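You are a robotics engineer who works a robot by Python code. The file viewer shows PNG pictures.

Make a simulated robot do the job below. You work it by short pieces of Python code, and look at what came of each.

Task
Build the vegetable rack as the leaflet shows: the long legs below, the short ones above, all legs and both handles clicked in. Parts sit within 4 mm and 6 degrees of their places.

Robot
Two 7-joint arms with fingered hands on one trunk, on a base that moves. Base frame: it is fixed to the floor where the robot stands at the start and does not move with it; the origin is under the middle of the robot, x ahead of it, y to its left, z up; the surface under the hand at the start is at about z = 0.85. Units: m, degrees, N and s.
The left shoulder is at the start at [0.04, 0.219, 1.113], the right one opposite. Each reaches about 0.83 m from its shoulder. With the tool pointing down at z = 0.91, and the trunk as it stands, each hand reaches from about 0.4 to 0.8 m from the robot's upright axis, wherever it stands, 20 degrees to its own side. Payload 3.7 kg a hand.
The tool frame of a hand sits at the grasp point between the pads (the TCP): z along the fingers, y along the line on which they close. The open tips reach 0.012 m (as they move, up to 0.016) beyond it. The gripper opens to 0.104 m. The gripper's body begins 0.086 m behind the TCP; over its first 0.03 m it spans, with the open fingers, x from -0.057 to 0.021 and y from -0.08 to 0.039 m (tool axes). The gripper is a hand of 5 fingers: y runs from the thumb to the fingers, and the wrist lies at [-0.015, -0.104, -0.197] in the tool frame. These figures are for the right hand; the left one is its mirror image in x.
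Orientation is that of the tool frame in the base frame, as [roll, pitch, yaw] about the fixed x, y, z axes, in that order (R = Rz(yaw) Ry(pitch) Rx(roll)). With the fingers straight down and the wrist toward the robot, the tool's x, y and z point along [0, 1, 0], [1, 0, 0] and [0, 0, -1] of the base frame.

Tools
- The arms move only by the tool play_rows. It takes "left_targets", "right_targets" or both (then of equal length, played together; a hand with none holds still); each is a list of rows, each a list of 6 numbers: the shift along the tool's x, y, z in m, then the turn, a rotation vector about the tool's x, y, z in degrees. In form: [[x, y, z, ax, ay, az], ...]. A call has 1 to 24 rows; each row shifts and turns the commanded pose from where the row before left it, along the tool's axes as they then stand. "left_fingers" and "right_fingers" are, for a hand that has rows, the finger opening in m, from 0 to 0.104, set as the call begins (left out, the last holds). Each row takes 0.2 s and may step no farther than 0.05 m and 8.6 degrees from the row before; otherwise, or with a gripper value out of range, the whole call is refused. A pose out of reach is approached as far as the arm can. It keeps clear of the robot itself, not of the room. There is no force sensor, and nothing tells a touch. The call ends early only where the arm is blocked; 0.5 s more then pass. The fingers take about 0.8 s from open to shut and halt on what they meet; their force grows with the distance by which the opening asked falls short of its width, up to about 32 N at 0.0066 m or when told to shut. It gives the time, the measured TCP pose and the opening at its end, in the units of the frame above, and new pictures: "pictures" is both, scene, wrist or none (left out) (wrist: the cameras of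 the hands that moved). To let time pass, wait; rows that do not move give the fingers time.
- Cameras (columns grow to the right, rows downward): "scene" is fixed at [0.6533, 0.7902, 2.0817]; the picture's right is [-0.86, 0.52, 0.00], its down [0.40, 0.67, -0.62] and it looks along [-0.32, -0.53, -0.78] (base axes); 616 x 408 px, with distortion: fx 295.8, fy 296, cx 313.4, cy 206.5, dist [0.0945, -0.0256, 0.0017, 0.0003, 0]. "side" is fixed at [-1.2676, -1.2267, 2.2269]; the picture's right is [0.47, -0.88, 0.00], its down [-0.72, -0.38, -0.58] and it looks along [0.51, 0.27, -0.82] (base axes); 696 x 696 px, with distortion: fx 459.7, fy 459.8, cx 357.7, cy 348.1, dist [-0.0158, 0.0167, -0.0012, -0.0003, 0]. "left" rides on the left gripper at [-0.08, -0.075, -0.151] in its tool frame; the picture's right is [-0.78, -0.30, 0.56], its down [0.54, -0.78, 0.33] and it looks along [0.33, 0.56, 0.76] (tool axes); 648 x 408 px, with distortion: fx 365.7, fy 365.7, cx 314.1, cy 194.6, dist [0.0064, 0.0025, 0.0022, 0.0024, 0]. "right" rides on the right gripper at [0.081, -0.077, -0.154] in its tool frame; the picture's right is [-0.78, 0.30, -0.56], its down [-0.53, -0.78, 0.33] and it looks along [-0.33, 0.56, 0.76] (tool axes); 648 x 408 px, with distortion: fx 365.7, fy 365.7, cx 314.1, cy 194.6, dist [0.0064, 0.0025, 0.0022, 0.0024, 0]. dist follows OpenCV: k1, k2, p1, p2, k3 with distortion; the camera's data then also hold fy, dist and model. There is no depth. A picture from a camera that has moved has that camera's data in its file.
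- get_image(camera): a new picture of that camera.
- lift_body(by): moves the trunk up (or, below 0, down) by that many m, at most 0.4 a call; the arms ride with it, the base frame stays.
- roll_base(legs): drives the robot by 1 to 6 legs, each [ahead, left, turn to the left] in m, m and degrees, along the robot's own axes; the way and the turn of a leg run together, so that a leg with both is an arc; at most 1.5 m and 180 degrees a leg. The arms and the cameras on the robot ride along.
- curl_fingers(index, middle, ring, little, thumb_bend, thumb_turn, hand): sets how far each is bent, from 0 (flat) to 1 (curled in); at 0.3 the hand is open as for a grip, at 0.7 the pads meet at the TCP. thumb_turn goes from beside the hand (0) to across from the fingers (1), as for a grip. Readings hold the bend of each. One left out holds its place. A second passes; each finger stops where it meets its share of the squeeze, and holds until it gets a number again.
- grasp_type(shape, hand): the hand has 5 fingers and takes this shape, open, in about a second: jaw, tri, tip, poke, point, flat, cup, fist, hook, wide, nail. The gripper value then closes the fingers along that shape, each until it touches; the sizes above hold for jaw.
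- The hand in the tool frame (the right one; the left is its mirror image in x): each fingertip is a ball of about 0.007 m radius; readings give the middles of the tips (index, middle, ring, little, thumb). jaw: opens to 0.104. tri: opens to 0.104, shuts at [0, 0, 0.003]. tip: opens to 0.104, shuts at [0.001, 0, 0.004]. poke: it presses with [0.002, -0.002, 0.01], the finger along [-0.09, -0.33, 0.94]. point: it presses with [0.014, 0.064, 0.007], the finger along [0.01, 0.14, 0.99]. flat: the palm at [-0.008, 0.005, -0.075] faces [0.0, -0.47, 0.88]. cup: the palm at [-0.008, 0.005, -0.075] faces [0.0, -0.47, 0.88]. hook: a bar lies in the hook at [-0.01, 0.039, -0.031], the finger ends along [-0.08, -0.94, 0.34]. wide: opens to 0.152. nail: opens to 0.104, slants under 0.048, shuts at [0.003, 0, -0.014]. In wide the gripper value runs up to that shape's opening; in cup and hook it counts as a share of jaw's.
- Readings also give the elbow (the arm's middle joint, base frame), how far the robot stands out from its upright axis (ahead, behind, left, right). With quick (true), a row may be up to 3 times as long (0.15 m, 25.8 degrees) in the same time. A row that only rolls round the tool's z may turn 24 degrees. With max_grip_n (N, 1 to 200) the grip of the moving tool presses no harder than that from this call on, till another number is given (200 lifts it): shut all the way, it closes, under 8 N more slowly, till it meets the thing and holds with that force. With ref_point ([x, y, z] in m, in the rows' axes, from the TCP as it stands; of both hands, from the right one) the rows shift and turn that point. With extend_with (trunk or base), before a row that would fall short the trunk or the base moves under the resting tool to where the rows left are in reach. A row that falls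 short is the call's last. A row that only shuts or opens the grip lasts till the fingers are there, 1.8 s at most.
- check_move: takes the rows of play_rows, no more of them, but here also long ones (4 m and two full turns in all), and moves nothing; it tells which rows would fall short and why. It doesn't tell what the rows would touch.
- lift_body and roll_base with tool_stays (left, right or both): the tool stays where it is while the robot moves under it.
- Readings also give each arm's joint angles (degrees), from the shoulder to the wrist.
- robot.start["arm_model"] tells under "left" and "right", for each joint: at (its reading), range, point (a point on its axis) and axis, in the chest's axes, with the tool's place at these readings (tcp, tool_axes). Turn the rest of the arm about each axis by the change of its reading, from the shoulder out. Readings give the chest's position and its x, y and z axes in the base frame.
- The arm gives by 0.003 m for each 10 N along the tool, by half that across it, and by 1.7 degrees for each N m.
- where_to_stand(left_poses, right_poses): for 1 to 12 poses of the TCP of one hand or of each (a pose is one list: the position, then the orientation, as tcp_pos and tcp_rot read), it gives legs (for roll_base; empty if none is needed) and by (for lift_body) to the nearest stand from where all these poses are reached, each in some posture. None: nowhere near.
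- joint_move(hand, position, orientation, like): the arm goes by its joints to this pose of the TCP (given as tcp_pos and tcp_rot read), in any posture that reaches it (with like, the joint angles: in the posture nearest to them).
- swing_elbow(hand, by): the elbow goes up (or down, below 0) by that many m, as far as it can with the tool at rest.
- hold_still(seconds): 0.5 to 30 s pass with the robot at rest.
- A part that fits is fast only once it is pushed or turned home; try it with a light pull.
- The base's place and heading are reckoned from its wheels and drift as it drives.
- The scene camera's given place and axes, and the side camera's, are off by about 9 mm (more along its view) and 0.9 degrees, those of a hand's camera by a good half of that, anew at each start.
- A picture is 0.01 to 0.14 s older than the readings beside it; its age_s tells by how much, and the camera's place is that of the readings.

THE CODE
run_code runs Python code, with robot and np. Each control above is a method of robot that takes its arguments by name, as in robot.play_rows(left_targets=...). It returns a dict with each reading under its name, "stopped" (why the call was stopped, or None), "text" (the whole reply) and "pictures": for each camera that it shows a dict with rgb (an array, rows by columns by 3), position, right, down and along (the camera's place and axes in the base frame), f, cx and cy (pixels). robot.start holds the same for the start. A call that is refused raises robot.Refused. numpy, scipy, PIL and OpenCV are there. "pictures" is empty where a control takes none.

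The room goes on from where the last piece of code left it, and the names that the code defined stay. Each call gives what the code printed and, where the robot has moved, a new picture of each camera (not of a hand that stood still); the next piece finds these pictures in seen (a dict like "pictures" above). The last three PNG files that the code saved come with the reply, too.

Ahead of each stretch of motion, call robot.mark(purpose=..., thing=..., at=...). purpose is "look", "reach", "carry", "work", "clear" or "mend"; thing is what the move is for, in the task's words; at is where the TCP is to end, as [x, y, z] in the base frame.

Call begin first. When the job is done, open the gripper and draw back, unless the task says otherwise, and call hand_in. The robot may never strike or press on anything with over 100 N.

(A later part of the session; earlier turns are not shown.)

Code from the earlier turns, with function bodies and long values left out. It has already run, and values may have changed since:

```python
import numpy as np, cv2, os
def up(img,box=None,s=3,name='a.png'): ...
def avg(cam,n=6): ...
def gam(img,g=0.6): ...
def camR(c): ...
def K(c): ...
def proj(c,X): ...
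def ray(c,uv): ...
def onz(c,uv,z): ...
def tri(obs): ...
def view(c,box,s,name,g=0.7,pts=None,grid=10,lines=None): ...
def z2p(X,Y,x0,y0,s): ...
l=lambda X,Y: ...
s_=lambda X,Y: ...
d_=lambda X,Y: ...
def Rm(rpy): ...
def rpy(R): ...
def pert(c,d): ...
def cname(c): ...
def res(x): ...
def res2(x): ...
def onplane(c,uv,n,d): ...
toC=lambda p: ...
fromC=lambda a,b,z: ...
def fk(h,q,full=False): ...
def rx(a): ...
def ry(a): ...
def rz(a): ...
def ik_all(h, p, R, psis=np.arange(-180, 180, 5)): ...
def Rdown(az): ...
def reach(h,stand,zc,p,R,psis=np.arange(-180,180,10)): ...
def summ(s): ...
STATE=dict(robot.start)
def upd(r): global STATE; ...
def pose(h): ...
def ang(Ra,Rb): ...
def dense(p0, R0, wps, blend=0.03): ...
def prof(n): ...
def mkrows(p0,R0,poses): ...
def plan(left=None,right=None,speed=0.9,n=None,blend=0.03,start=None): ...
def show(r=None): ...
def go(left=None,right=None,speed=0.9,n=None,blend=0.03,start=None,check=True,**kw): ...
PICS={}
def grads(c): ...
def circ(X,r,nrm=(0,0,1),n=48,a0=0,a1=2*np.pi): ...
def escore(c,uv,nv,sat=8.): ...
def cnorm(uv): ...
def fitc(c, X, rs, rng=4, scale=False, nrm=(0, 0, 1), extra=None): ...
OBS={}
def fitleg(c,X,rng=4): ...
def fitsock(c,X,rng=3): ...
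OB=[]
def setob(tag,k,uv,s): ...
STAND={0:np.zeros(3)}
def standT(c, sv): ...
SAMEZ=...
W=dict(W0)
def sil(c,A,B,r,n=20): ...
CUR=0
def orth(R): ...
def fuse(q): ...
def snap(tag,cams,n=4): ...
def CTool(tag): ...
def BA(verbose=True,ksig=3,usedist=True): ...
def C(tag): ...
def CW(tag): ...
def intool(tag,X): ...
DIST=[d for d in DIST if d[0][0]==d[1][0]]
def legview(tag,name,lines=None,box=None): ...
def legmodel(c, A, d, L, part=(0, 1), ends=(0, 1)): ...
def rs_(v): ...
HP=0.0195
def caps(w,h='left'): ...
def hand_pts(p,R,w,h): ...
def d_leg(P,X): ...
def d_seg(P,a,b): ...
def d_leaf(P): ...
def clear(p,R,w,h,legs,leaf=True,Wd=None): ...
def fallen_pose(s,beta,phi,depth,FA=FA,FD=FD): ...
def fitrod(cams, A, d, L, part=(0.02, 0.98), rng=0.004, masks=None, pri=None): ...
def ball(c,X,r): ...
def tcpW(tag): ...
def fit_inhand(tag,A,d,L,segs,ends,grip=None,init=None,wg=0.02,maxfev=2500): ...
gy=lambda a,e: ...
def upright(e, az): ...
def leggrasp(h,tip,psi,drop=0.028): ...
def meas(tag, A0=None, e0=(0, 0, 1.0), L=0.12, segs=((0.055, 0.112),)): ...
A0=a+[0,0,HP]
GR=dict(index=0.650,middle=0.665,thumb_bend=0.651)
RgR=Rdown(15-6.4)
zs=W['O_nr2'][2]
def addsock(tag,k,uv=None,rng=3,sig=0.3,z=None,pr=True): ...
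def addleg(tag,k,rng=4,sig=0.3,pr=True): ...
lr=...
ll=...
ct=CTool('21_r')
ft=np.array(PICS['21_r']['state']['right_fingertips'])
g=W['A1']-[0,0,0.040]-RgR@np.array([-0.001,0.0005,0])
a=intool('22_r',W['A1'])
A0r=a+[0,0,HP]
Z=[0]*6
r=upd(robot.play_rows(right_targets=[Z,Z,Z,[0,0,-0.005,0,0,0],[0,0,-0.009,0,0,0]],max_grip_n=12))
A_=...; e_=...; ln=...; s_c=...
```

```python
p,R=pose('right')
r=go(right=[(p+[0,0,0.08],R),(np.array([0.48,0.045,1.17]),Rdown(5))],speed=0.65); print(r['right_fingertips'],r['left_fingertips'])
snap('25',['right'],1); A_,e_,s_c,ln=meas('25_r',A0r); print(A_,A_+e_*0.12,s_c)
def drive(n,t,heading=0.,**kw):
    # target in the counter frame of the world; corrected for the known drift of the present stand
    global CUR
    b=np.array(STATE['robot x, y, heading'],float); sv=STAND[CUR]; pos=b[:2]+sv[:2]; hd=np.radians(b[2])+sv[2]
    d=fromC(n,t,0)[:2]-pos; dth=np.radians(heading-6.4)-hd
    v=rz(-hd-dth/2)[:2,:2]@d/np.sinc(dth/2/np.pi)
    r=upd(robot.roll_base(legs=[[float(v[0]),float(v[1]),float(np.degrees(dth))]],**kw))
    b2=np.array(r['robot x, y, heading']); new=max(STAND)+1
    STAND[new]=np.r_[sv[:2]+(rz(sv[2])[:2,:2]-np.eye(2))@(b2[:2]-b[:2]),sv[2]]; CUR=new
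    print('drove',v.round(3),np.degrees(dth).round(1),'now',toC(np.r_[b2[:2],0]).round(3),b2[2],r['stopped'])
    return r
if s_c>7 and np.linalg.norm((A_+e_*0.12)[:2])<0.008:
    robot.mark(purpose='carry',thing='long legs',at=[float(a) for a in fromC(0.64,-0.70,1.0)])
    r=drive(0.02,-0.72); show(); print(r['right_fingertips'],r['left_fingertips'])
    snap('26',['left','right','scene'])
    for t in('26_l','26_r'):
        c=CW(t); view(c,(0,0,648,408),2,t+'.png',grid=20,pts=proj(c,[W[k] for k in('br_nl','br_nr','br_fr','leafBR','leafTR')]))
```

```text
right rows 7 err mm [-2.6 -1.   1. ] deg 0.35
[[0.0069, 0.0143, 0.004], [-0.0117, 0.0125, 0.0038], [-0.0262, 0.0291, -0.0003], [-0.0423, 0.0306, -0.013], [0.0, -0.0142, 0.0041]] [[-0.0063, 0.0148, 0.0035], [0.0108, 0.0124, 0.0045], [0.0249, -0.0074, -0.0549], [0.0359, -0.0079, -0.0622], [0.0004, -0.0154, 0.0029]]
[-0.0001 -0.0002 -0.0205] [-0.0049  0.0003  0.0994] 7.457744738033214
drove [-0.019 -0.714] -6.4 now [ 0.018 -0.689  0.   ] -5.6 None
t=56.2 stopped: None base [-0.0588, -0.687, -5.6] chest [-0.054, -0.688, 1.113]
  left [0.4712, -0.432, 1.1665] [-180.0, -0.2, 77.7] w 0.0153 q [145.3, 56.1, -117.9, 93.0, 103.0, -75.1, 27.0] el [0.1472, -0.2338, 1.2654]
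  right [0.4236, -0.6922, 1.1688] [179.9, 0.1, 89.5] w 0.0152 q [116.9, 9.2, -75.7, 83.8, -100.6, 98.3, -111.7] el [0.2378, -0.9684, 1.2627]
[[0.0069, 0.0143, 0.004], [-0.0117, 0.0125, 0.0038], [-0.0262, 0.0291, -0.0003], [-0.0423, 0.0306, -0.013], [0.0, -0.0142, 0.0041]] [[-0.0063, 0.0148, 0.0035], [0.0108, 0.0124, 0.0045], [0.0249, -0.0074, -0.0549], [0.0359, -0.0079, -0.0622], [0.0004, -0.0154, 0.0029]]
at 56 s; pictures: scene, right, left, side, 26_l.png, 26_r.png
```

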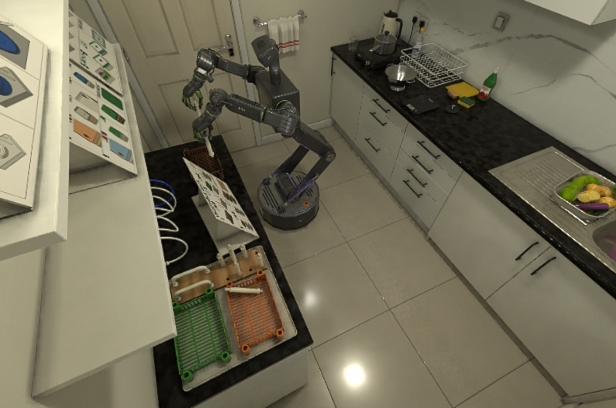

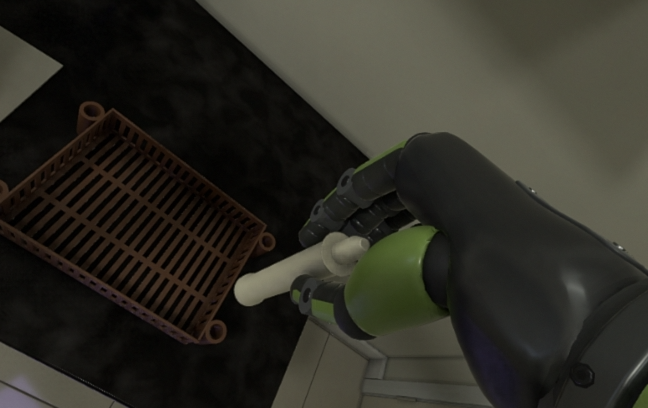

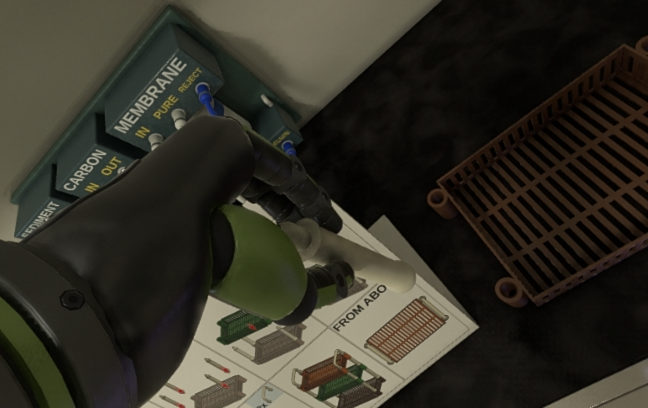

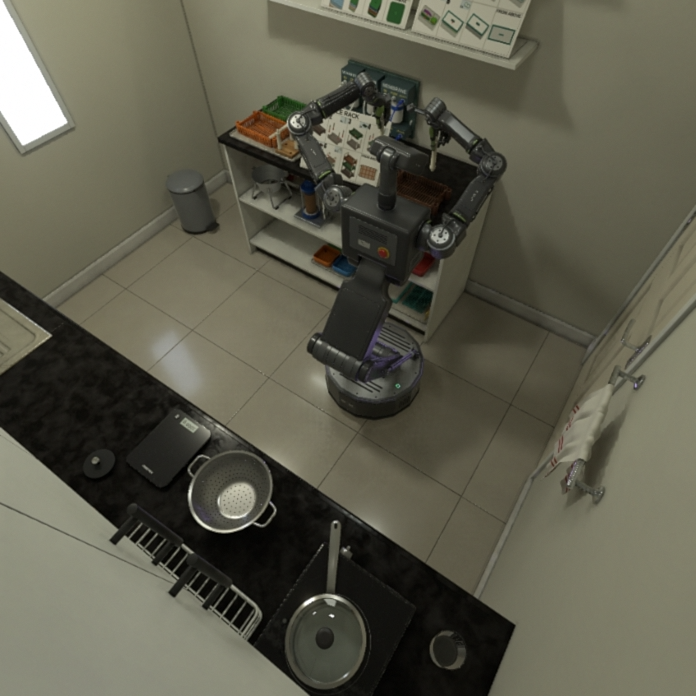

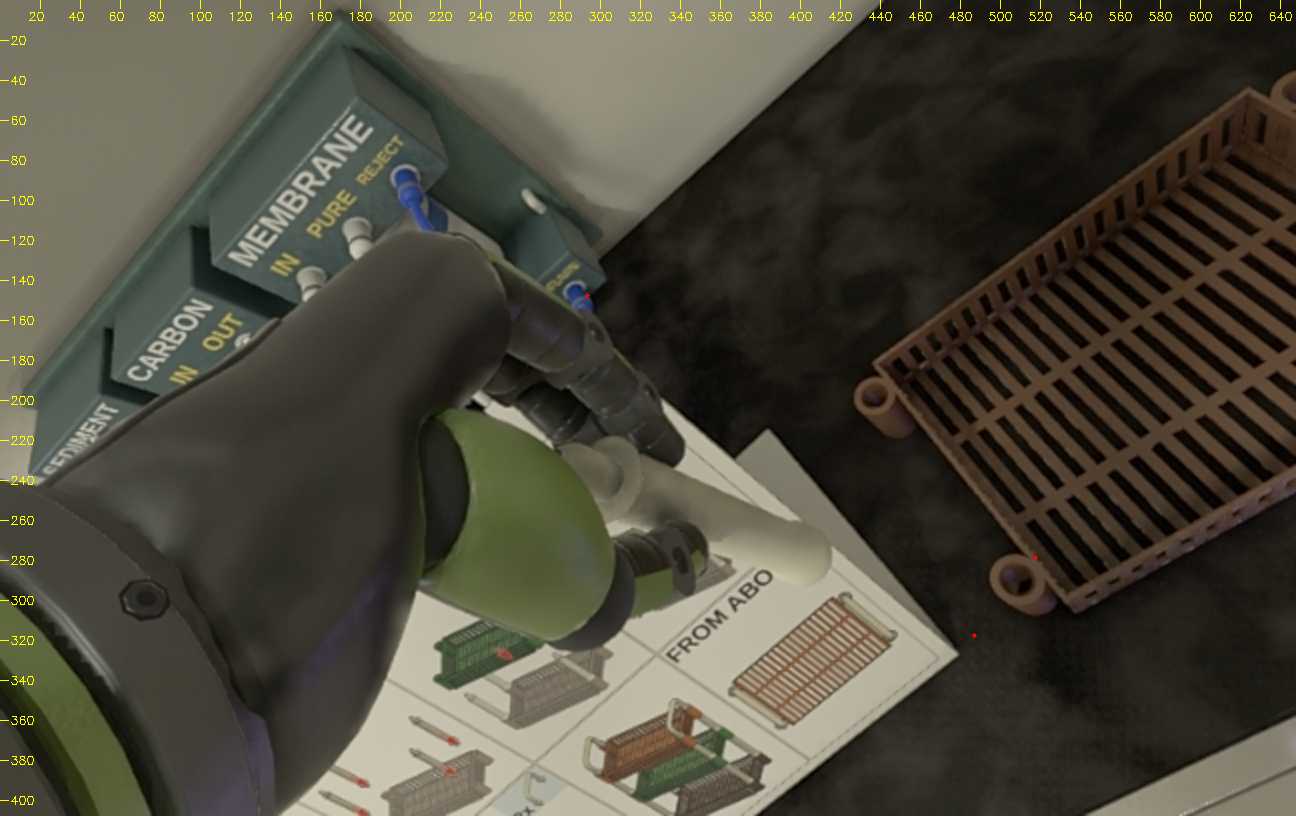

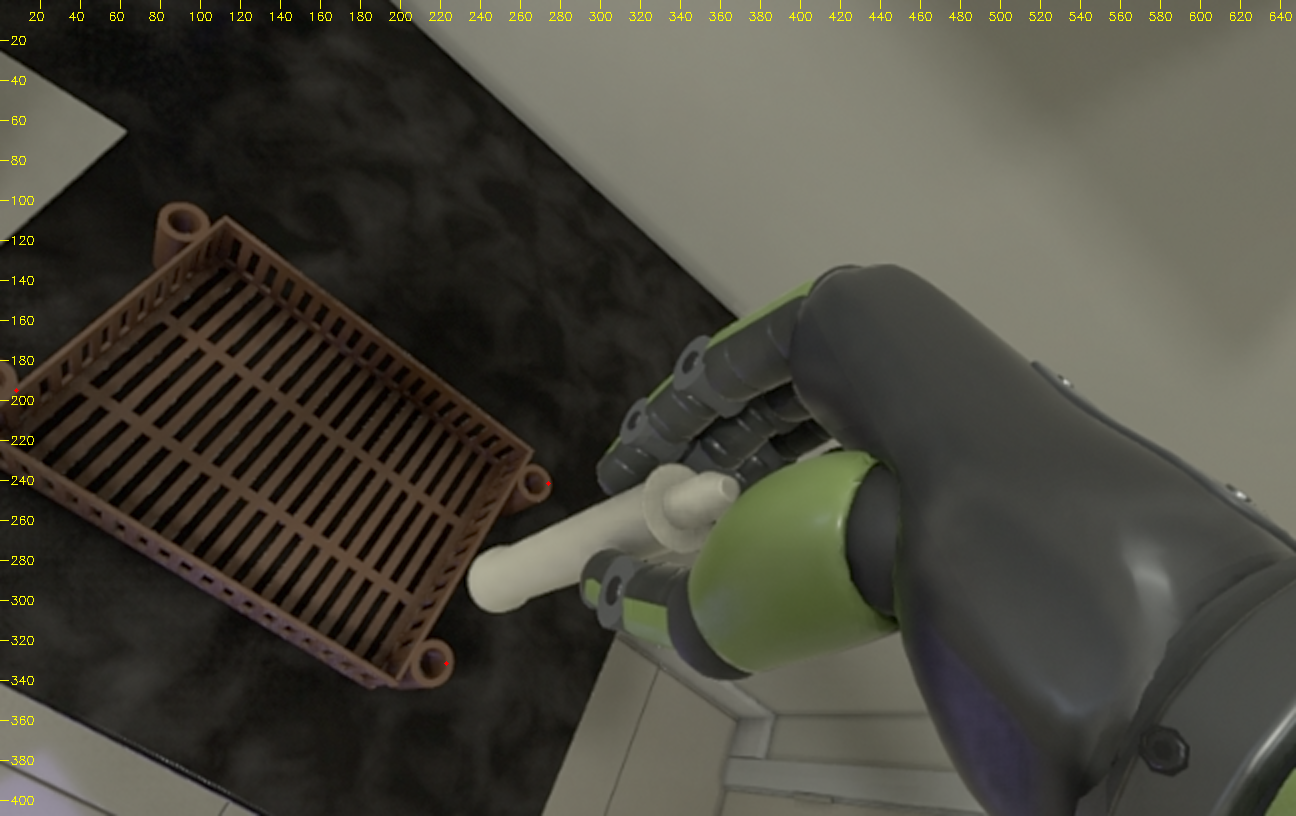

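```python
for o_ in OB:
    if o_[1].startswith('br_'): o_[3]=1.0 if o_[0]!='0_r' else 3.
ll=[];lr=[]
for k,uv in(('br_nl',(1017,577)),('br_fl',(875,397))): ll+=addsock('26_l',k,z2p(*uv,0,0,2),z=0.902)
for k,uv in(('br_fl',(183,222)),('br_fr',(533,482)),('br_nr',(432,662))): lr+=addsock('26_r',k,z2p(*uv,0,0,2),z=0.902)
setob('26_l','leafBR',z2p(959,654,0,0,2),0.7)
setob('26_l','standR',z2p(770,429,0,0,2),0.6); setob('26_r','standR',z2p(127,131,0,0,2),0.6); W['standR']=onz(CW('26_l'),[z2p(770,429,0,0,2)],0.853)[0]
setob('0_s','standR',z2p(410,621,140,120,8),0.6)
SAMEZ[4].append('br_fl')
def rect(p,s=''):
    a,b,c,d=[p+k+s for k in('nl','fl','fr','nr')]
    return [(a,b,0.13),(c,d,0.13),(a,d,0.262),(b,c,0.262),(a,c,np.hypot(.13,.262)),(b,d,np.hypot(.13,.262))]
DIST+=rect('br_')
o=BA(ksig=5); print(STAND)
for k in('br_nl','br_fl','br_fr','br_nr','leafBR','leafTR','standR','ctr_nr'): print(k,toC(W[k]))
AL_,eL_,s1,ln1=meas('26_l',A0); AR_,eR_,s2,ln2=meas('26_r',A0r); print(AL_,AL_+eL_*0.12,s1,AR_,AR_+eR_*0.12,s2)
view(CTool('26_l'),(250,170,550,330),4,'l.png',grid=20,lines=ln1+ll,g=0.55)
view(CTool('26_r'),(170,200,400,360),5,'r.png',grid=20,lines=ln2+lr,g=0.55)
```

```text
26_l br_nl [-0.5  1. ] 1.98
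26_l br_fl [-0.6 -0.8] 2.05
26_r br_fl [ 0.6 -0.4] 2.01
26_r br_fr [0.6 0.2] 1.97
26_r br_nr [0.1 0.3] 1.97
left [ -4.7   4.6 -16.2] [-0.18 -0.52 -0.19] +- [0.6 0.5 0.8] [0.07 0.09 0.11]
right [ -2.2  -0.6 -12.5] [0.16 0.24 0.3 ] +- [0.8 0.7 0.9] [0.13 0.12 0.14]
0_r 3 rms 0.49 worst br_nl [-0.9 -0.8] pose noise [ 0.  -0.   0.1] [-0.01 -0.01  0.  ]
26_l 4 rms 0.26 worst standR [-0.6 -0.3] pose noise [-0.  -0.2  0. ] [-0.03 -0.   -0.02]
26_r 4 rms 0.20 worst standR [-0.1  0.5] pose noise [ 0.   0.2 -0. ] [0.02 0.01 0.02]
{0: array([0., 0., 0.]), 1: array([ 0.0028, -0.0121, -0.0004])}
br_nl [ 0.5068 -0.4386  0.8989]
br_fl [ 0.6369 -0.4395  0.8989]
br_fr [ 0.635  -0.7015  0.8988]
br_nr [ 0.505  -0.7006  0.8989]
leafBR [ 0.497  -0.3858  0.8541]
leafTR [ 0.647  -0.3675  1.1137]
standR [ 0.6889 -0.3629  0.851 ]
ctr_nr [ 0.4134 -0.825   0.8496]
[ 0.0016  0.0017 -0.0187] [-0.0024 -0.0005  0.1012] 7.007350989984157 [ 0.0004 -0.0003 -0.0205] [-0.0049  0.0001  0.0994] 12.304828258228307
at 56 s; pictures: l.png, r.png
```

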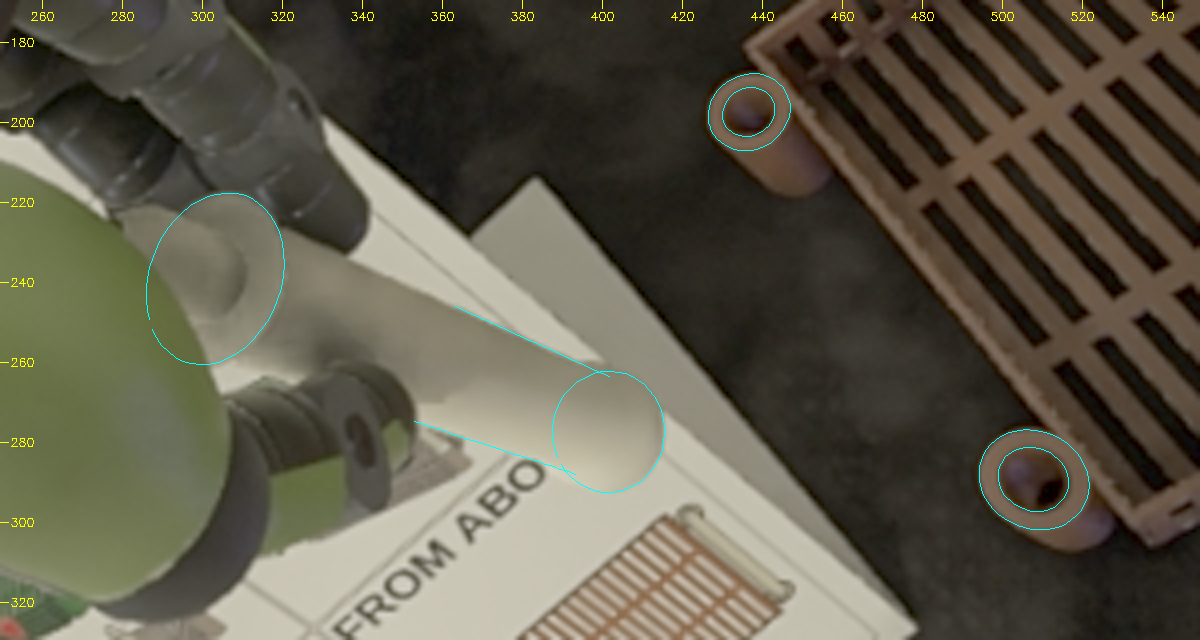

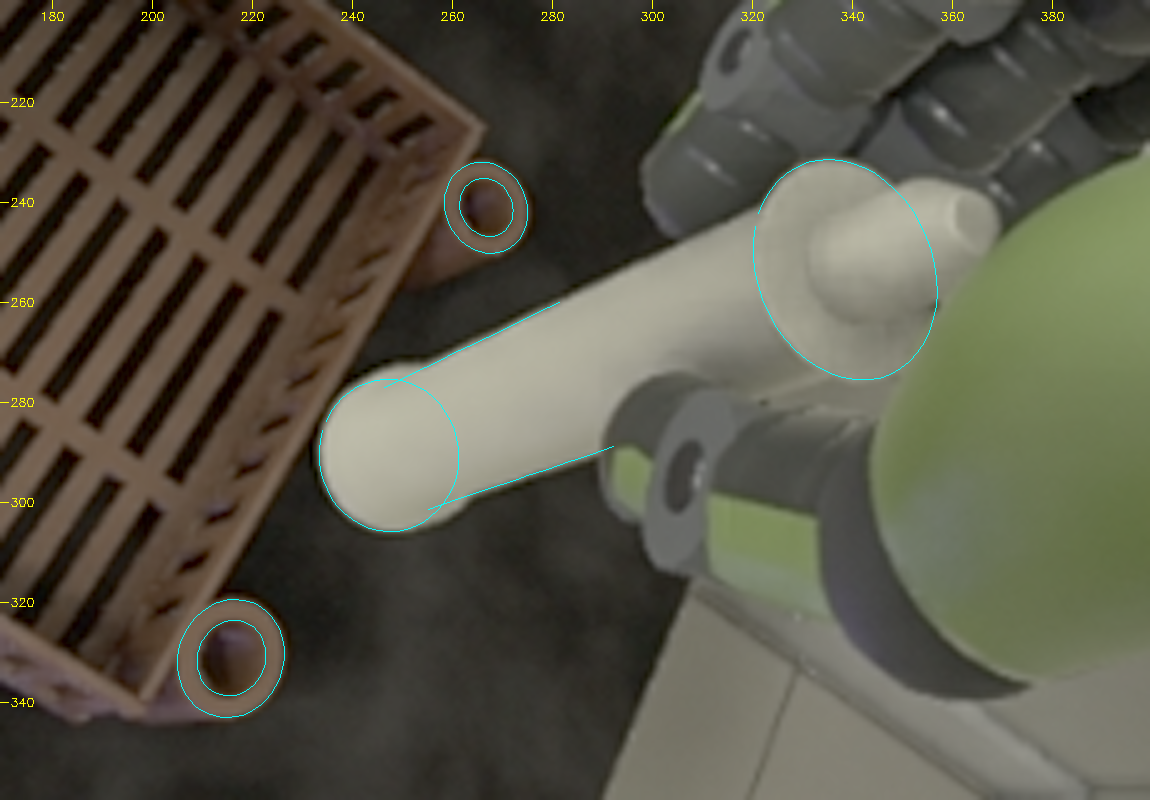

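```python
def pose(h):  # measured TCP pose in the world (drift of the present stand taken out)
    p,R=np.array(STATE[h+'_tcp_pos']),Rm(STATE[h+'_tcp_rot']); sv=STAND[CUR]; b=np.r_[STATE['robot x, y, heading'][:2],0]
    return b+rz(sv[2])@(p-b)+np.r_[sv[:2],0],rz(sv[2])@R
def at(p):  # world -> the robot's reckoned frame, for marks
    sv=STAND[CUR]; b=np.r_[STATE['robot x, y, heading'][:2],0]; return [round(float(a),4) for a in b+rz(-sv[2])@(np.array(p)-np.r_[sv[:2],0]-b)]
def standW():
    b=STATE['robot x, y, heading']; sv=STAND[CUR]; return (b[0]+sv[0],b[1]+sv[1],b[2]+np.degrees(sv[2]))
def legpose(A,e,L,S,psi,dz):
    R=upright(e,psi-6.4); return np.array(S)+[0,0,dz]-R@(A+e*L),R
for psi in(-40,-30,-20,-10,0,10,20):
    out=[]
    for dz in(0.07,0.035,0,-0.012):
        p,R=legpose(AL_,eL_,0.12,W['br_fl'],psi,dz); out.append(clear(p,R,0.02,'left',[])['leaf'])
    print(psi,out,summ(reach('left',standW(),1.113,p,R)),'| right',summ(reach('right',standW(),1.113,*legpose(AR_,eR_,0.12,W['br_fr'],psi,0))))
```

```text
-40 ['46t', '29wrist', '12wrist', '7wrist'] psi90 m55 q[ 99  47 -92  72 104 -59 -18] | right psi110 m22 q[ 107   -1 -104   58   75  -91   99]
-30 ['50t', '29pl', '18pl', '15wrist'] psi90 m55 q[100  48 -92  77  95 -58  -2] | right psi110 m26 q[ 108    3 -104   64   75  -85   93]
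-20 ['43l', '26pl', '19pl', '17pl'] psi90 m55 q[100  48 -92  81  85 -59  14] | right psi100 m30 q[103   7 -95  69  67 -84  84]
-10 ['36l', '23pl', '19pl', '18pl'] psi90 m52 q[ 99  47 -92  83  77 -63  29] | right psi100 m34 q[103  11 -96  72  69 -78  76]
0 ['28l', '18pl', '18pl', '18pl'] psi90 m47 q[ 99  46 -91  85  70 -68  42] | right psi90 m37 q[ 98  14 -87  73  64 -78  64]
10 ['20l', '13pl', '16pl', '17pl'] psi100 m43 q[ 108   43 -104   85   71  -67   56] | right psi90 m39 q[ 98  16 -87  74  69 -72  53]
20 ['13l', '11pl', '13pl', '14pl'] psi100 m41 q[ 107   40 -103   84   68  -74   67] | right psi90 m40 q[ 98  17 -87  73  75 -67  41]
at 56 s; pictures: none, as the robot has not moved
```

```python
pl,Rl=legpose(AL_,eL_,0.12,W['br_fl'],-10,0.07); pr,Rr_=legpose(AR_,eR_,0.12,W['br_fr'],10,0.07)
wl=[(fromC(0.585,-0.44,1.14),Rl),(pl,Rl)]; wr=[(pr,Rr_)]
rows,path=plan(left=wl,right=wr,speed=0.6)
for p,R in path['left']: print(toC(p).round(3),clear(p,R,0.02,'left',[]),'leg %.3f'%(d_leaf(p+np.outer(np.linspace(0,0.12,7),R[:,2])).min()-0.011))
robot.mark(purpose='carry',thing='long legs',at=at(pl-[0,0,0.07]))
r=go(left=wl,right=wr,speed=0.6); show()
snap('27',['left','right'])
def hover_meas(tag,A0,L,sock,name,rng=5):
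    h=PICS[tag]['cam']; A_,e_,s_c,ln=meas(tag,A0,L=L)
    ln2=addsock(tag,sock,rng=rng)
    view(CTool(tag),(270,200,490,350) if h=='left' else (150,200,370,350),5,name,grid=20,lines=ln+ln2,g=0.55)
    print(tag,A_,A_+e_*L,round(s_c,1)); return A_,e_
AL_,eL_=hover_meas('27_l',A0,0.12,'br_fl','l.png'); AR_,eR_=hover_meas('27_r',A0r,0.12,'br_fr','r.png')
```

```text
[ 0.531 -0.397  1.162] {'leaf': '101r'} leg 0.058
[ 0.553 -0.414  1.153] {'leaf': '80r'} leg 0.045
[ 0.574 -0.43   1.143] {'leaf': '64l'} leg 0.045
[ 0.593 -0.439  1.127] {'leaf': '47l'} leg 0.051
[ 0.61  -0.44   1.105] {'leaf': '32l'} leg 0.056
[ 0.627 -0.44   1.082] {'leaf': '30l'} leg 0.060
[ 0.635 -0.44   1.07 ] {'leaf': '36l'} leg 0.061
left rows 7 err mm [ 1.  -3.3 -0.3] deg 0.41
right rows 7 err mm [-1.6  2.   0.5] deg 0.27
t=58.2 stopped: None base [-0.0588, -0.687, -5.6] chest [-0.0524, -0.6886, 1.113]
  left [0.5805, -0.4993, 1.0698] [178.7, -1.6, 73.6] w 0.0152 q [125.2, 42.1, -118.1, 79.6, 98.6, -57.0, 24.9] el [0.2318, -0.2962, 1.2493]
  right [0.5488, -0.7531, 1.0689] [180.0, -2.4, 93.5] w 0.0152 q [103.1, 14.1, -81.3, 70.9, -108.2, 78.9, -130.4] el [0.2565, -0.9977, 1.187]
27_l br_fl [ 1.3 -0.3] 2.04
27_l [ 0.0017  0.0018 -0.0187] [-0.0029 -0.001   0.1012] 11.5
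27_r br_fr [-0.1  0.9] 1.94
27_r [ 0.0003  0.     -0.0205] [-0.0053  0.      0.0994] 12.2
at 58 s; pictures: scene, right, left, side, l.png, r.png
```

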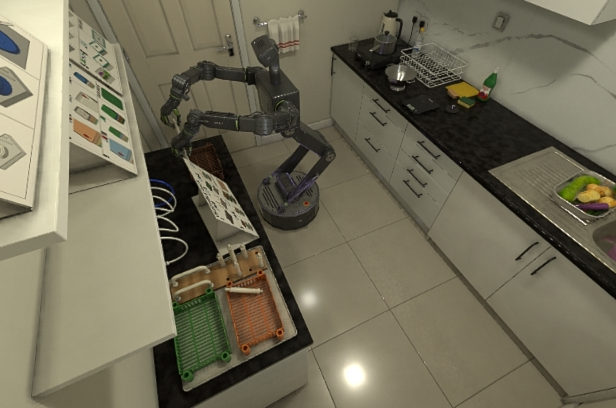

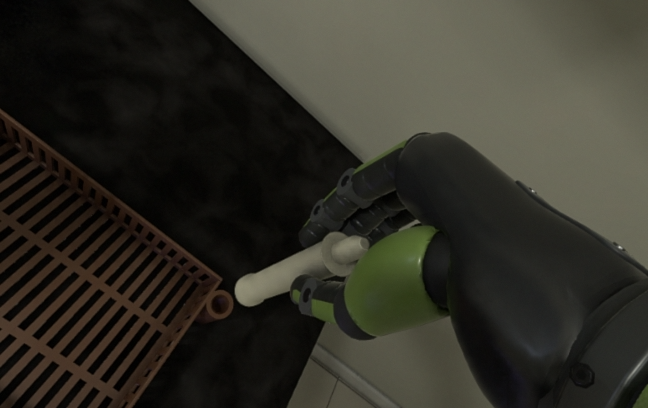

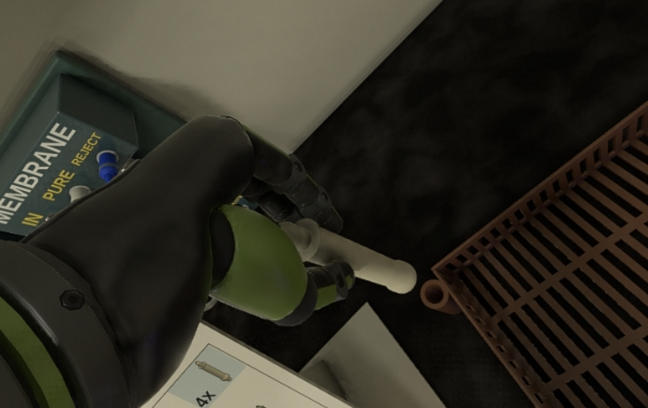

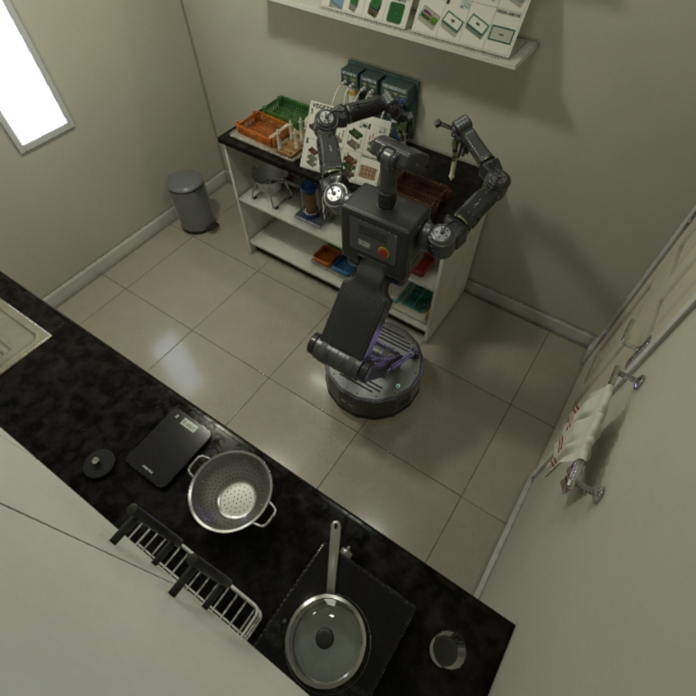

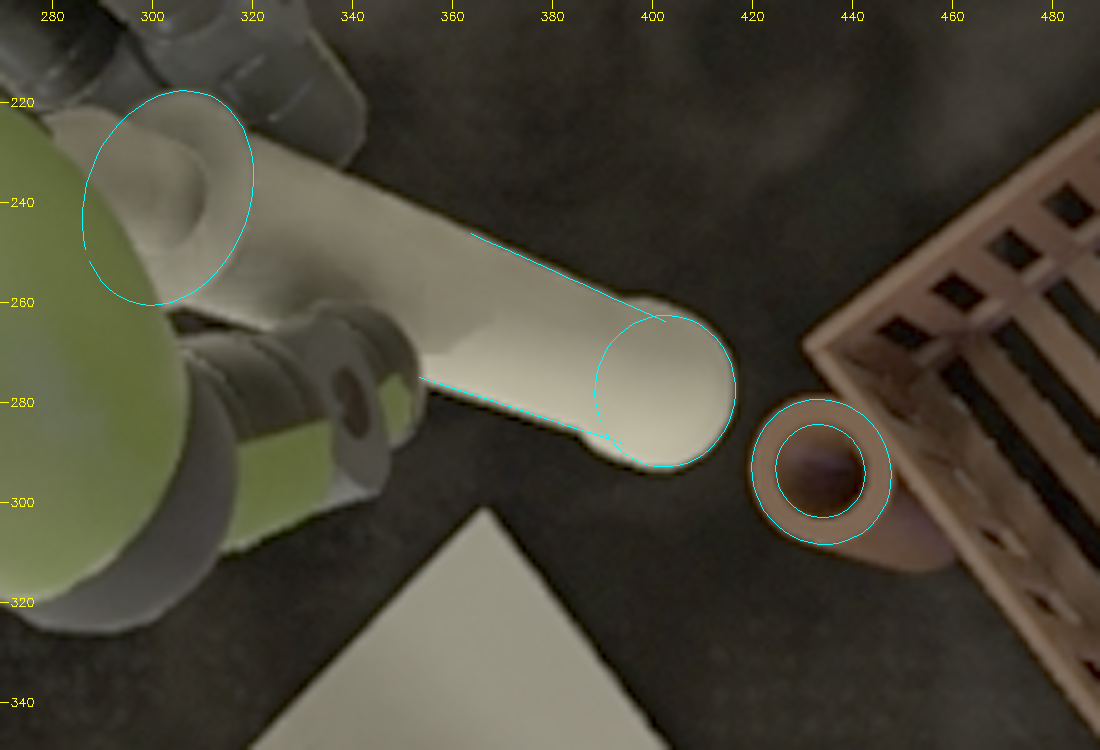

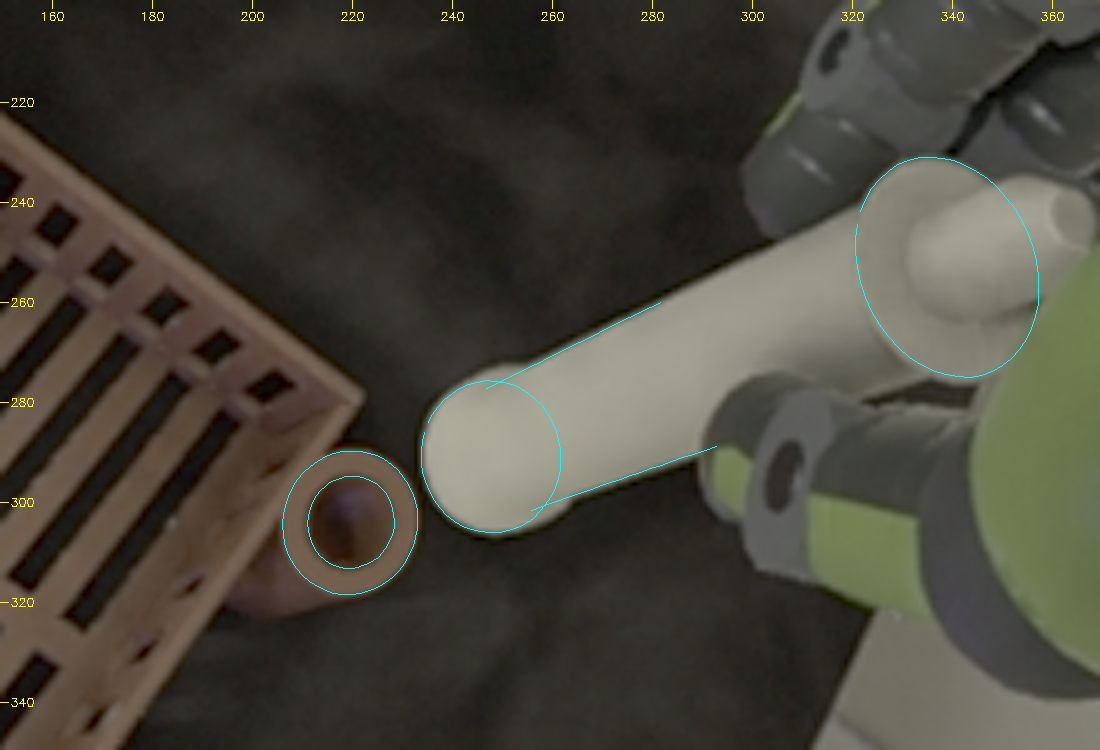

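```python
o=BA(ksig=5,verbose=False)
for k in('br_fl','br_fr'): print(k,toC(W[k]))
stt={'left':tcpW('27_l'),'right':tcpW('27_r')}
PL=lambda dz:legpose(AL_,eL_,0.12,W['br_fl'],-10,dz); PR=lambda dz:legpose(AR_,eR_,0.12,W['br_fr'],10,dz)
print(stt['left'][0]-PL(0.07)[0],stt['right'][0]-PR(0.07)[0])
def seq(hands,stt,**kw):
    # explicit poses, one per row
    rows={h+'_targets':mkrows(*stt[h],ps) for h,ps in hands.items()}
    r=upd(robot.play_rows(**rows,**kw))
    if r['stopped']: print('STOPPED',r['stopped'])
    for h,ps in hands.items():
        p,R=pose(h); print(h,'short of the aim, mm',((p-ps[-1][0])*1000).round(1),'deg %.2f'%ang(R,ps[-1][1]),r[h+'_fingertips'][:2],r[h+'_fingertips'][4])
    return r
dzs=[0.058,0.040,0.027,0.020,0.014,0.009]
r=seq({'left':[PL(d) for d in dzs],'right':[PR(d) for d in dzs]},stt)
snap('28',['left','right'],2)
def inview(tag,A,e,L,sock,name):
    h=PICS[tag]['cam']; A_,e_,s_c,ln=meas(tag,A,L=L); ct=CTool(tag); c=C(tag); c=standT(c,STAND[CUR])
    ln+=[proj(c,circ(W[sock],0.0125))]
    view(ct,(270,200,490,350) if h=='left' else (150,200,370,350),5,name,grid=20,lines=ln,g=0.55); print(tag,A_,A_+e_*L,round(s_c,1))
inview('28_l',A0,eL_,0.12,'br_fl','l.png'); inview('28_r',A0r,eR_,0.12,'br_fr','r.png')
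```

```text
br_fl [ 0.6369 -0.4397  0.8986]
br_fr [ 0.6349 -0.7017  0.8986]
[ 0.0014 -0.002  -0.0001] [ 0.0001  0.0023 -0.0001]
left short of the aim, mm [-1.8  1.3  1.6] deg 0.40 [[-0.0063, 0.0148, 0.0035], [0.0108, 0.0124, 0.0045]] [0.0004, -0.0154, 0.0029]
right short of the aim, mm [ 1.3 -2.3 -2.6] deg 0.33 [[0.0069, 0.0143, 0.004], [-0.0117, 0.0125, 0.0038]] [0.0004, -0.015, 0.0021]
28_l [ 0.0017  0.0016 -0.0187] [-0.0036 -0.0006  0.1011] 11.1
28_r [-0.0001  0.0003 -0.0205] [-0.0041 -0.0008  0.0994] 11.5
at 60 s; pictures: scene, right, left, side, l.png, r.png
```

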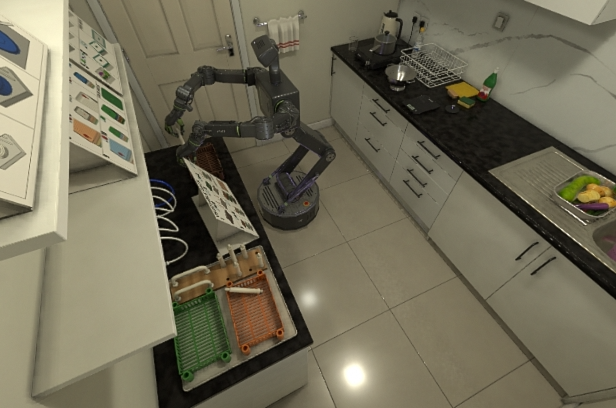

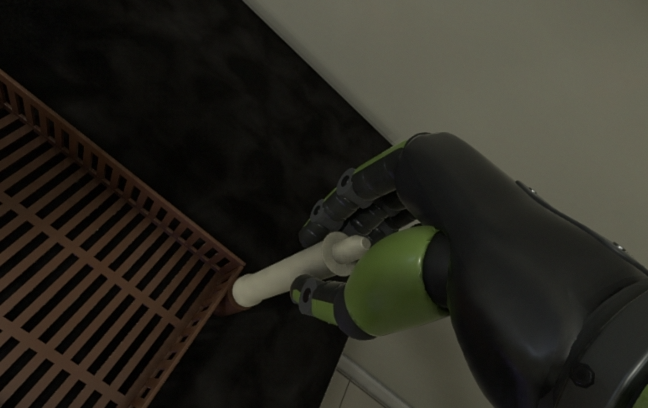

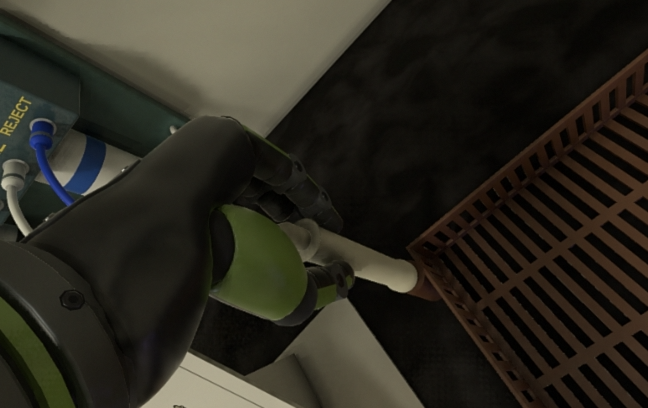

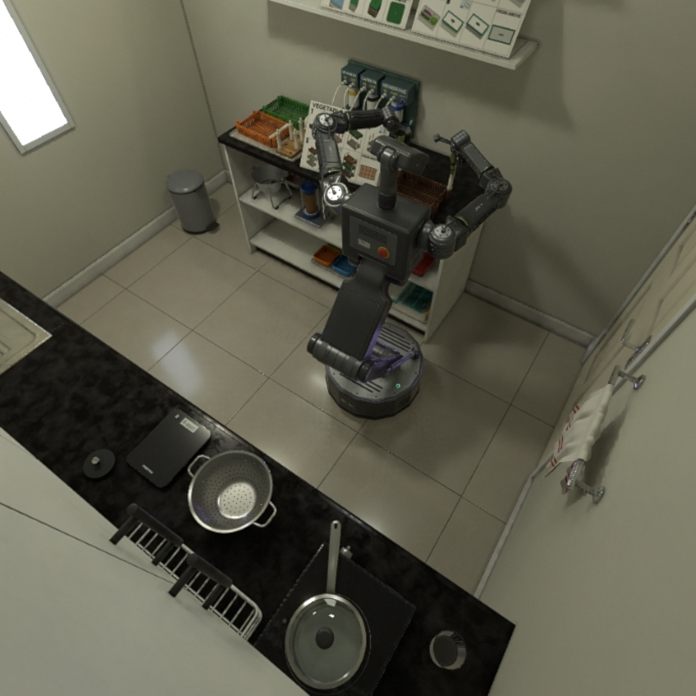

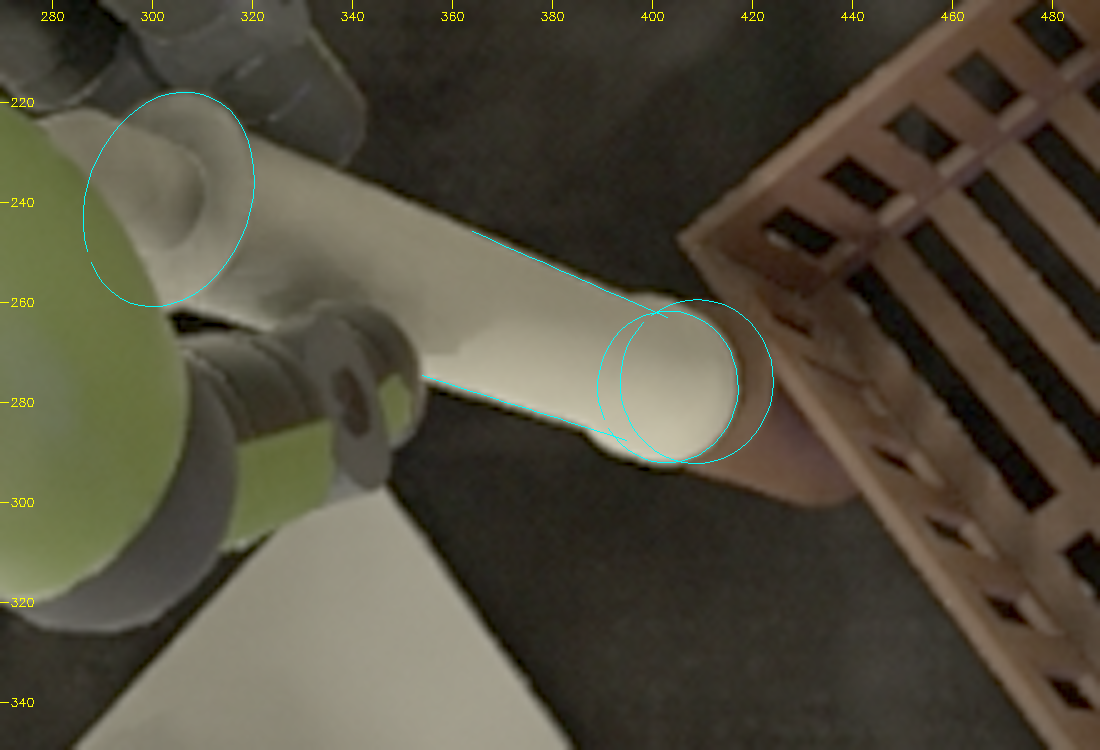

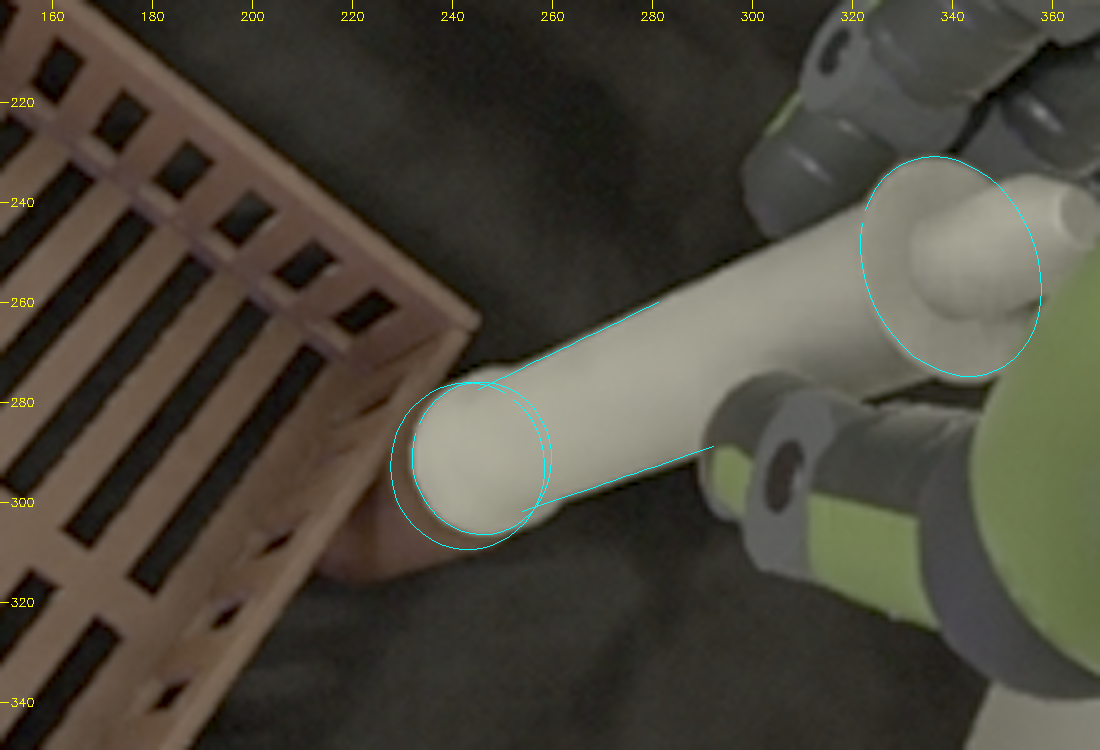

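```python
def down(d,hands,steps=None,**kw):
    # straight down in the world by the listed steps
    rows={}
    for h in hands:
        R=pose(h)[1]; dd=d[h] if isinstance(d,dict) else d
        rows[h+'_targets']=[[float(a) for a in R.T@np.array([0,0,-s])]+[0,0,0] for s in dd]
    z0={h:pose(h)[0] for h in hands}
    r=upd(robot.play_rows(**rows,**kw))
    if r['stopped']: print('STOPPED',r['stopped'])
    for h in hands: print(h,'moved mm',((pose(h)[0]-z0[h])*1000).round(1),'z %.4f'%pose(h)[0][2],r[h+'_fingertips'][:2],r[h+'_fingertips'][4],r[h+'_gripper_width'])
    return r
def topcollar(tag,A,e):
    # slide of the leg along its axis, seen at its upper collar and peg
    c=CTool(tag); best=[]
    for s in np.arange(-0.02,0.02,0.00025):
        U=proj(c,circ(A+e*s,0.0112,e)); V=U-U.mean(0); m=(V@np.array([0.5*(1 if c['cam']=='left' else -1),-0.85])>-0.3*np.linalg.norm(V,axis=1))
        best.append((escore(c,U[m],cnorm(U)[m]).mean(),s))
    sc,s=max(best); return s,sc,proj(c,circ(A+e*s,0.0112,e))
robot.mark(purpose='work',thing='long legs',at=at(PL(0)[0]))
r=down({'left':[0.005,0.004,0.004],'right':[0.004,0.003,0.003]},['left','right'])
snap('29',['left','right'],3)
for t,A,e,S in(('29_l',AL_,eL_,'br_fl'),('29_r',AR_,eR_,'br_fr')):
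    s,sc,U=topcollar(t,A,e); p,R=tcpW(t); print(t,'slide mm %.1f'%(s*1000),round(sc,2),'collar above socket mm %.1f'%(((p+R@(A+e*(0.12+s)))[2]-W[S][2])*1000))
    view(CTool(t),(270,200,490,350) if t[-1]=='l' else (150,200,390,350),5,t+'.png',grid=20,lines=[U,proj(CW(t),circ(W[S],0.0125))],g=0.55)
```

```text
left moved mm [ -0.3   1.5 -11.9] z 0.9985 [[-0.0063, 0.0148, 0.0035], [0.0108, 0.0124, 0.0045]] [0.0004, -0.0154, 0.0029] 0.0152
right moved mm [ 0.5  1.6 -5.6] z 0.9990 [[0.0069, 0.0143, 0.004], [-0.0114, 0.0115, 0.0028]] [0.0004, -0.015, 0.0021] 0.0151
29_l slide mm -1.0 1.43 collar above socket mm 0.0
29_r slide mm -0.2 1.55 collar above socket mm 0.8
at 61 s; pictures: scene, right, left, side, 29_l.png, 29_r.png
```

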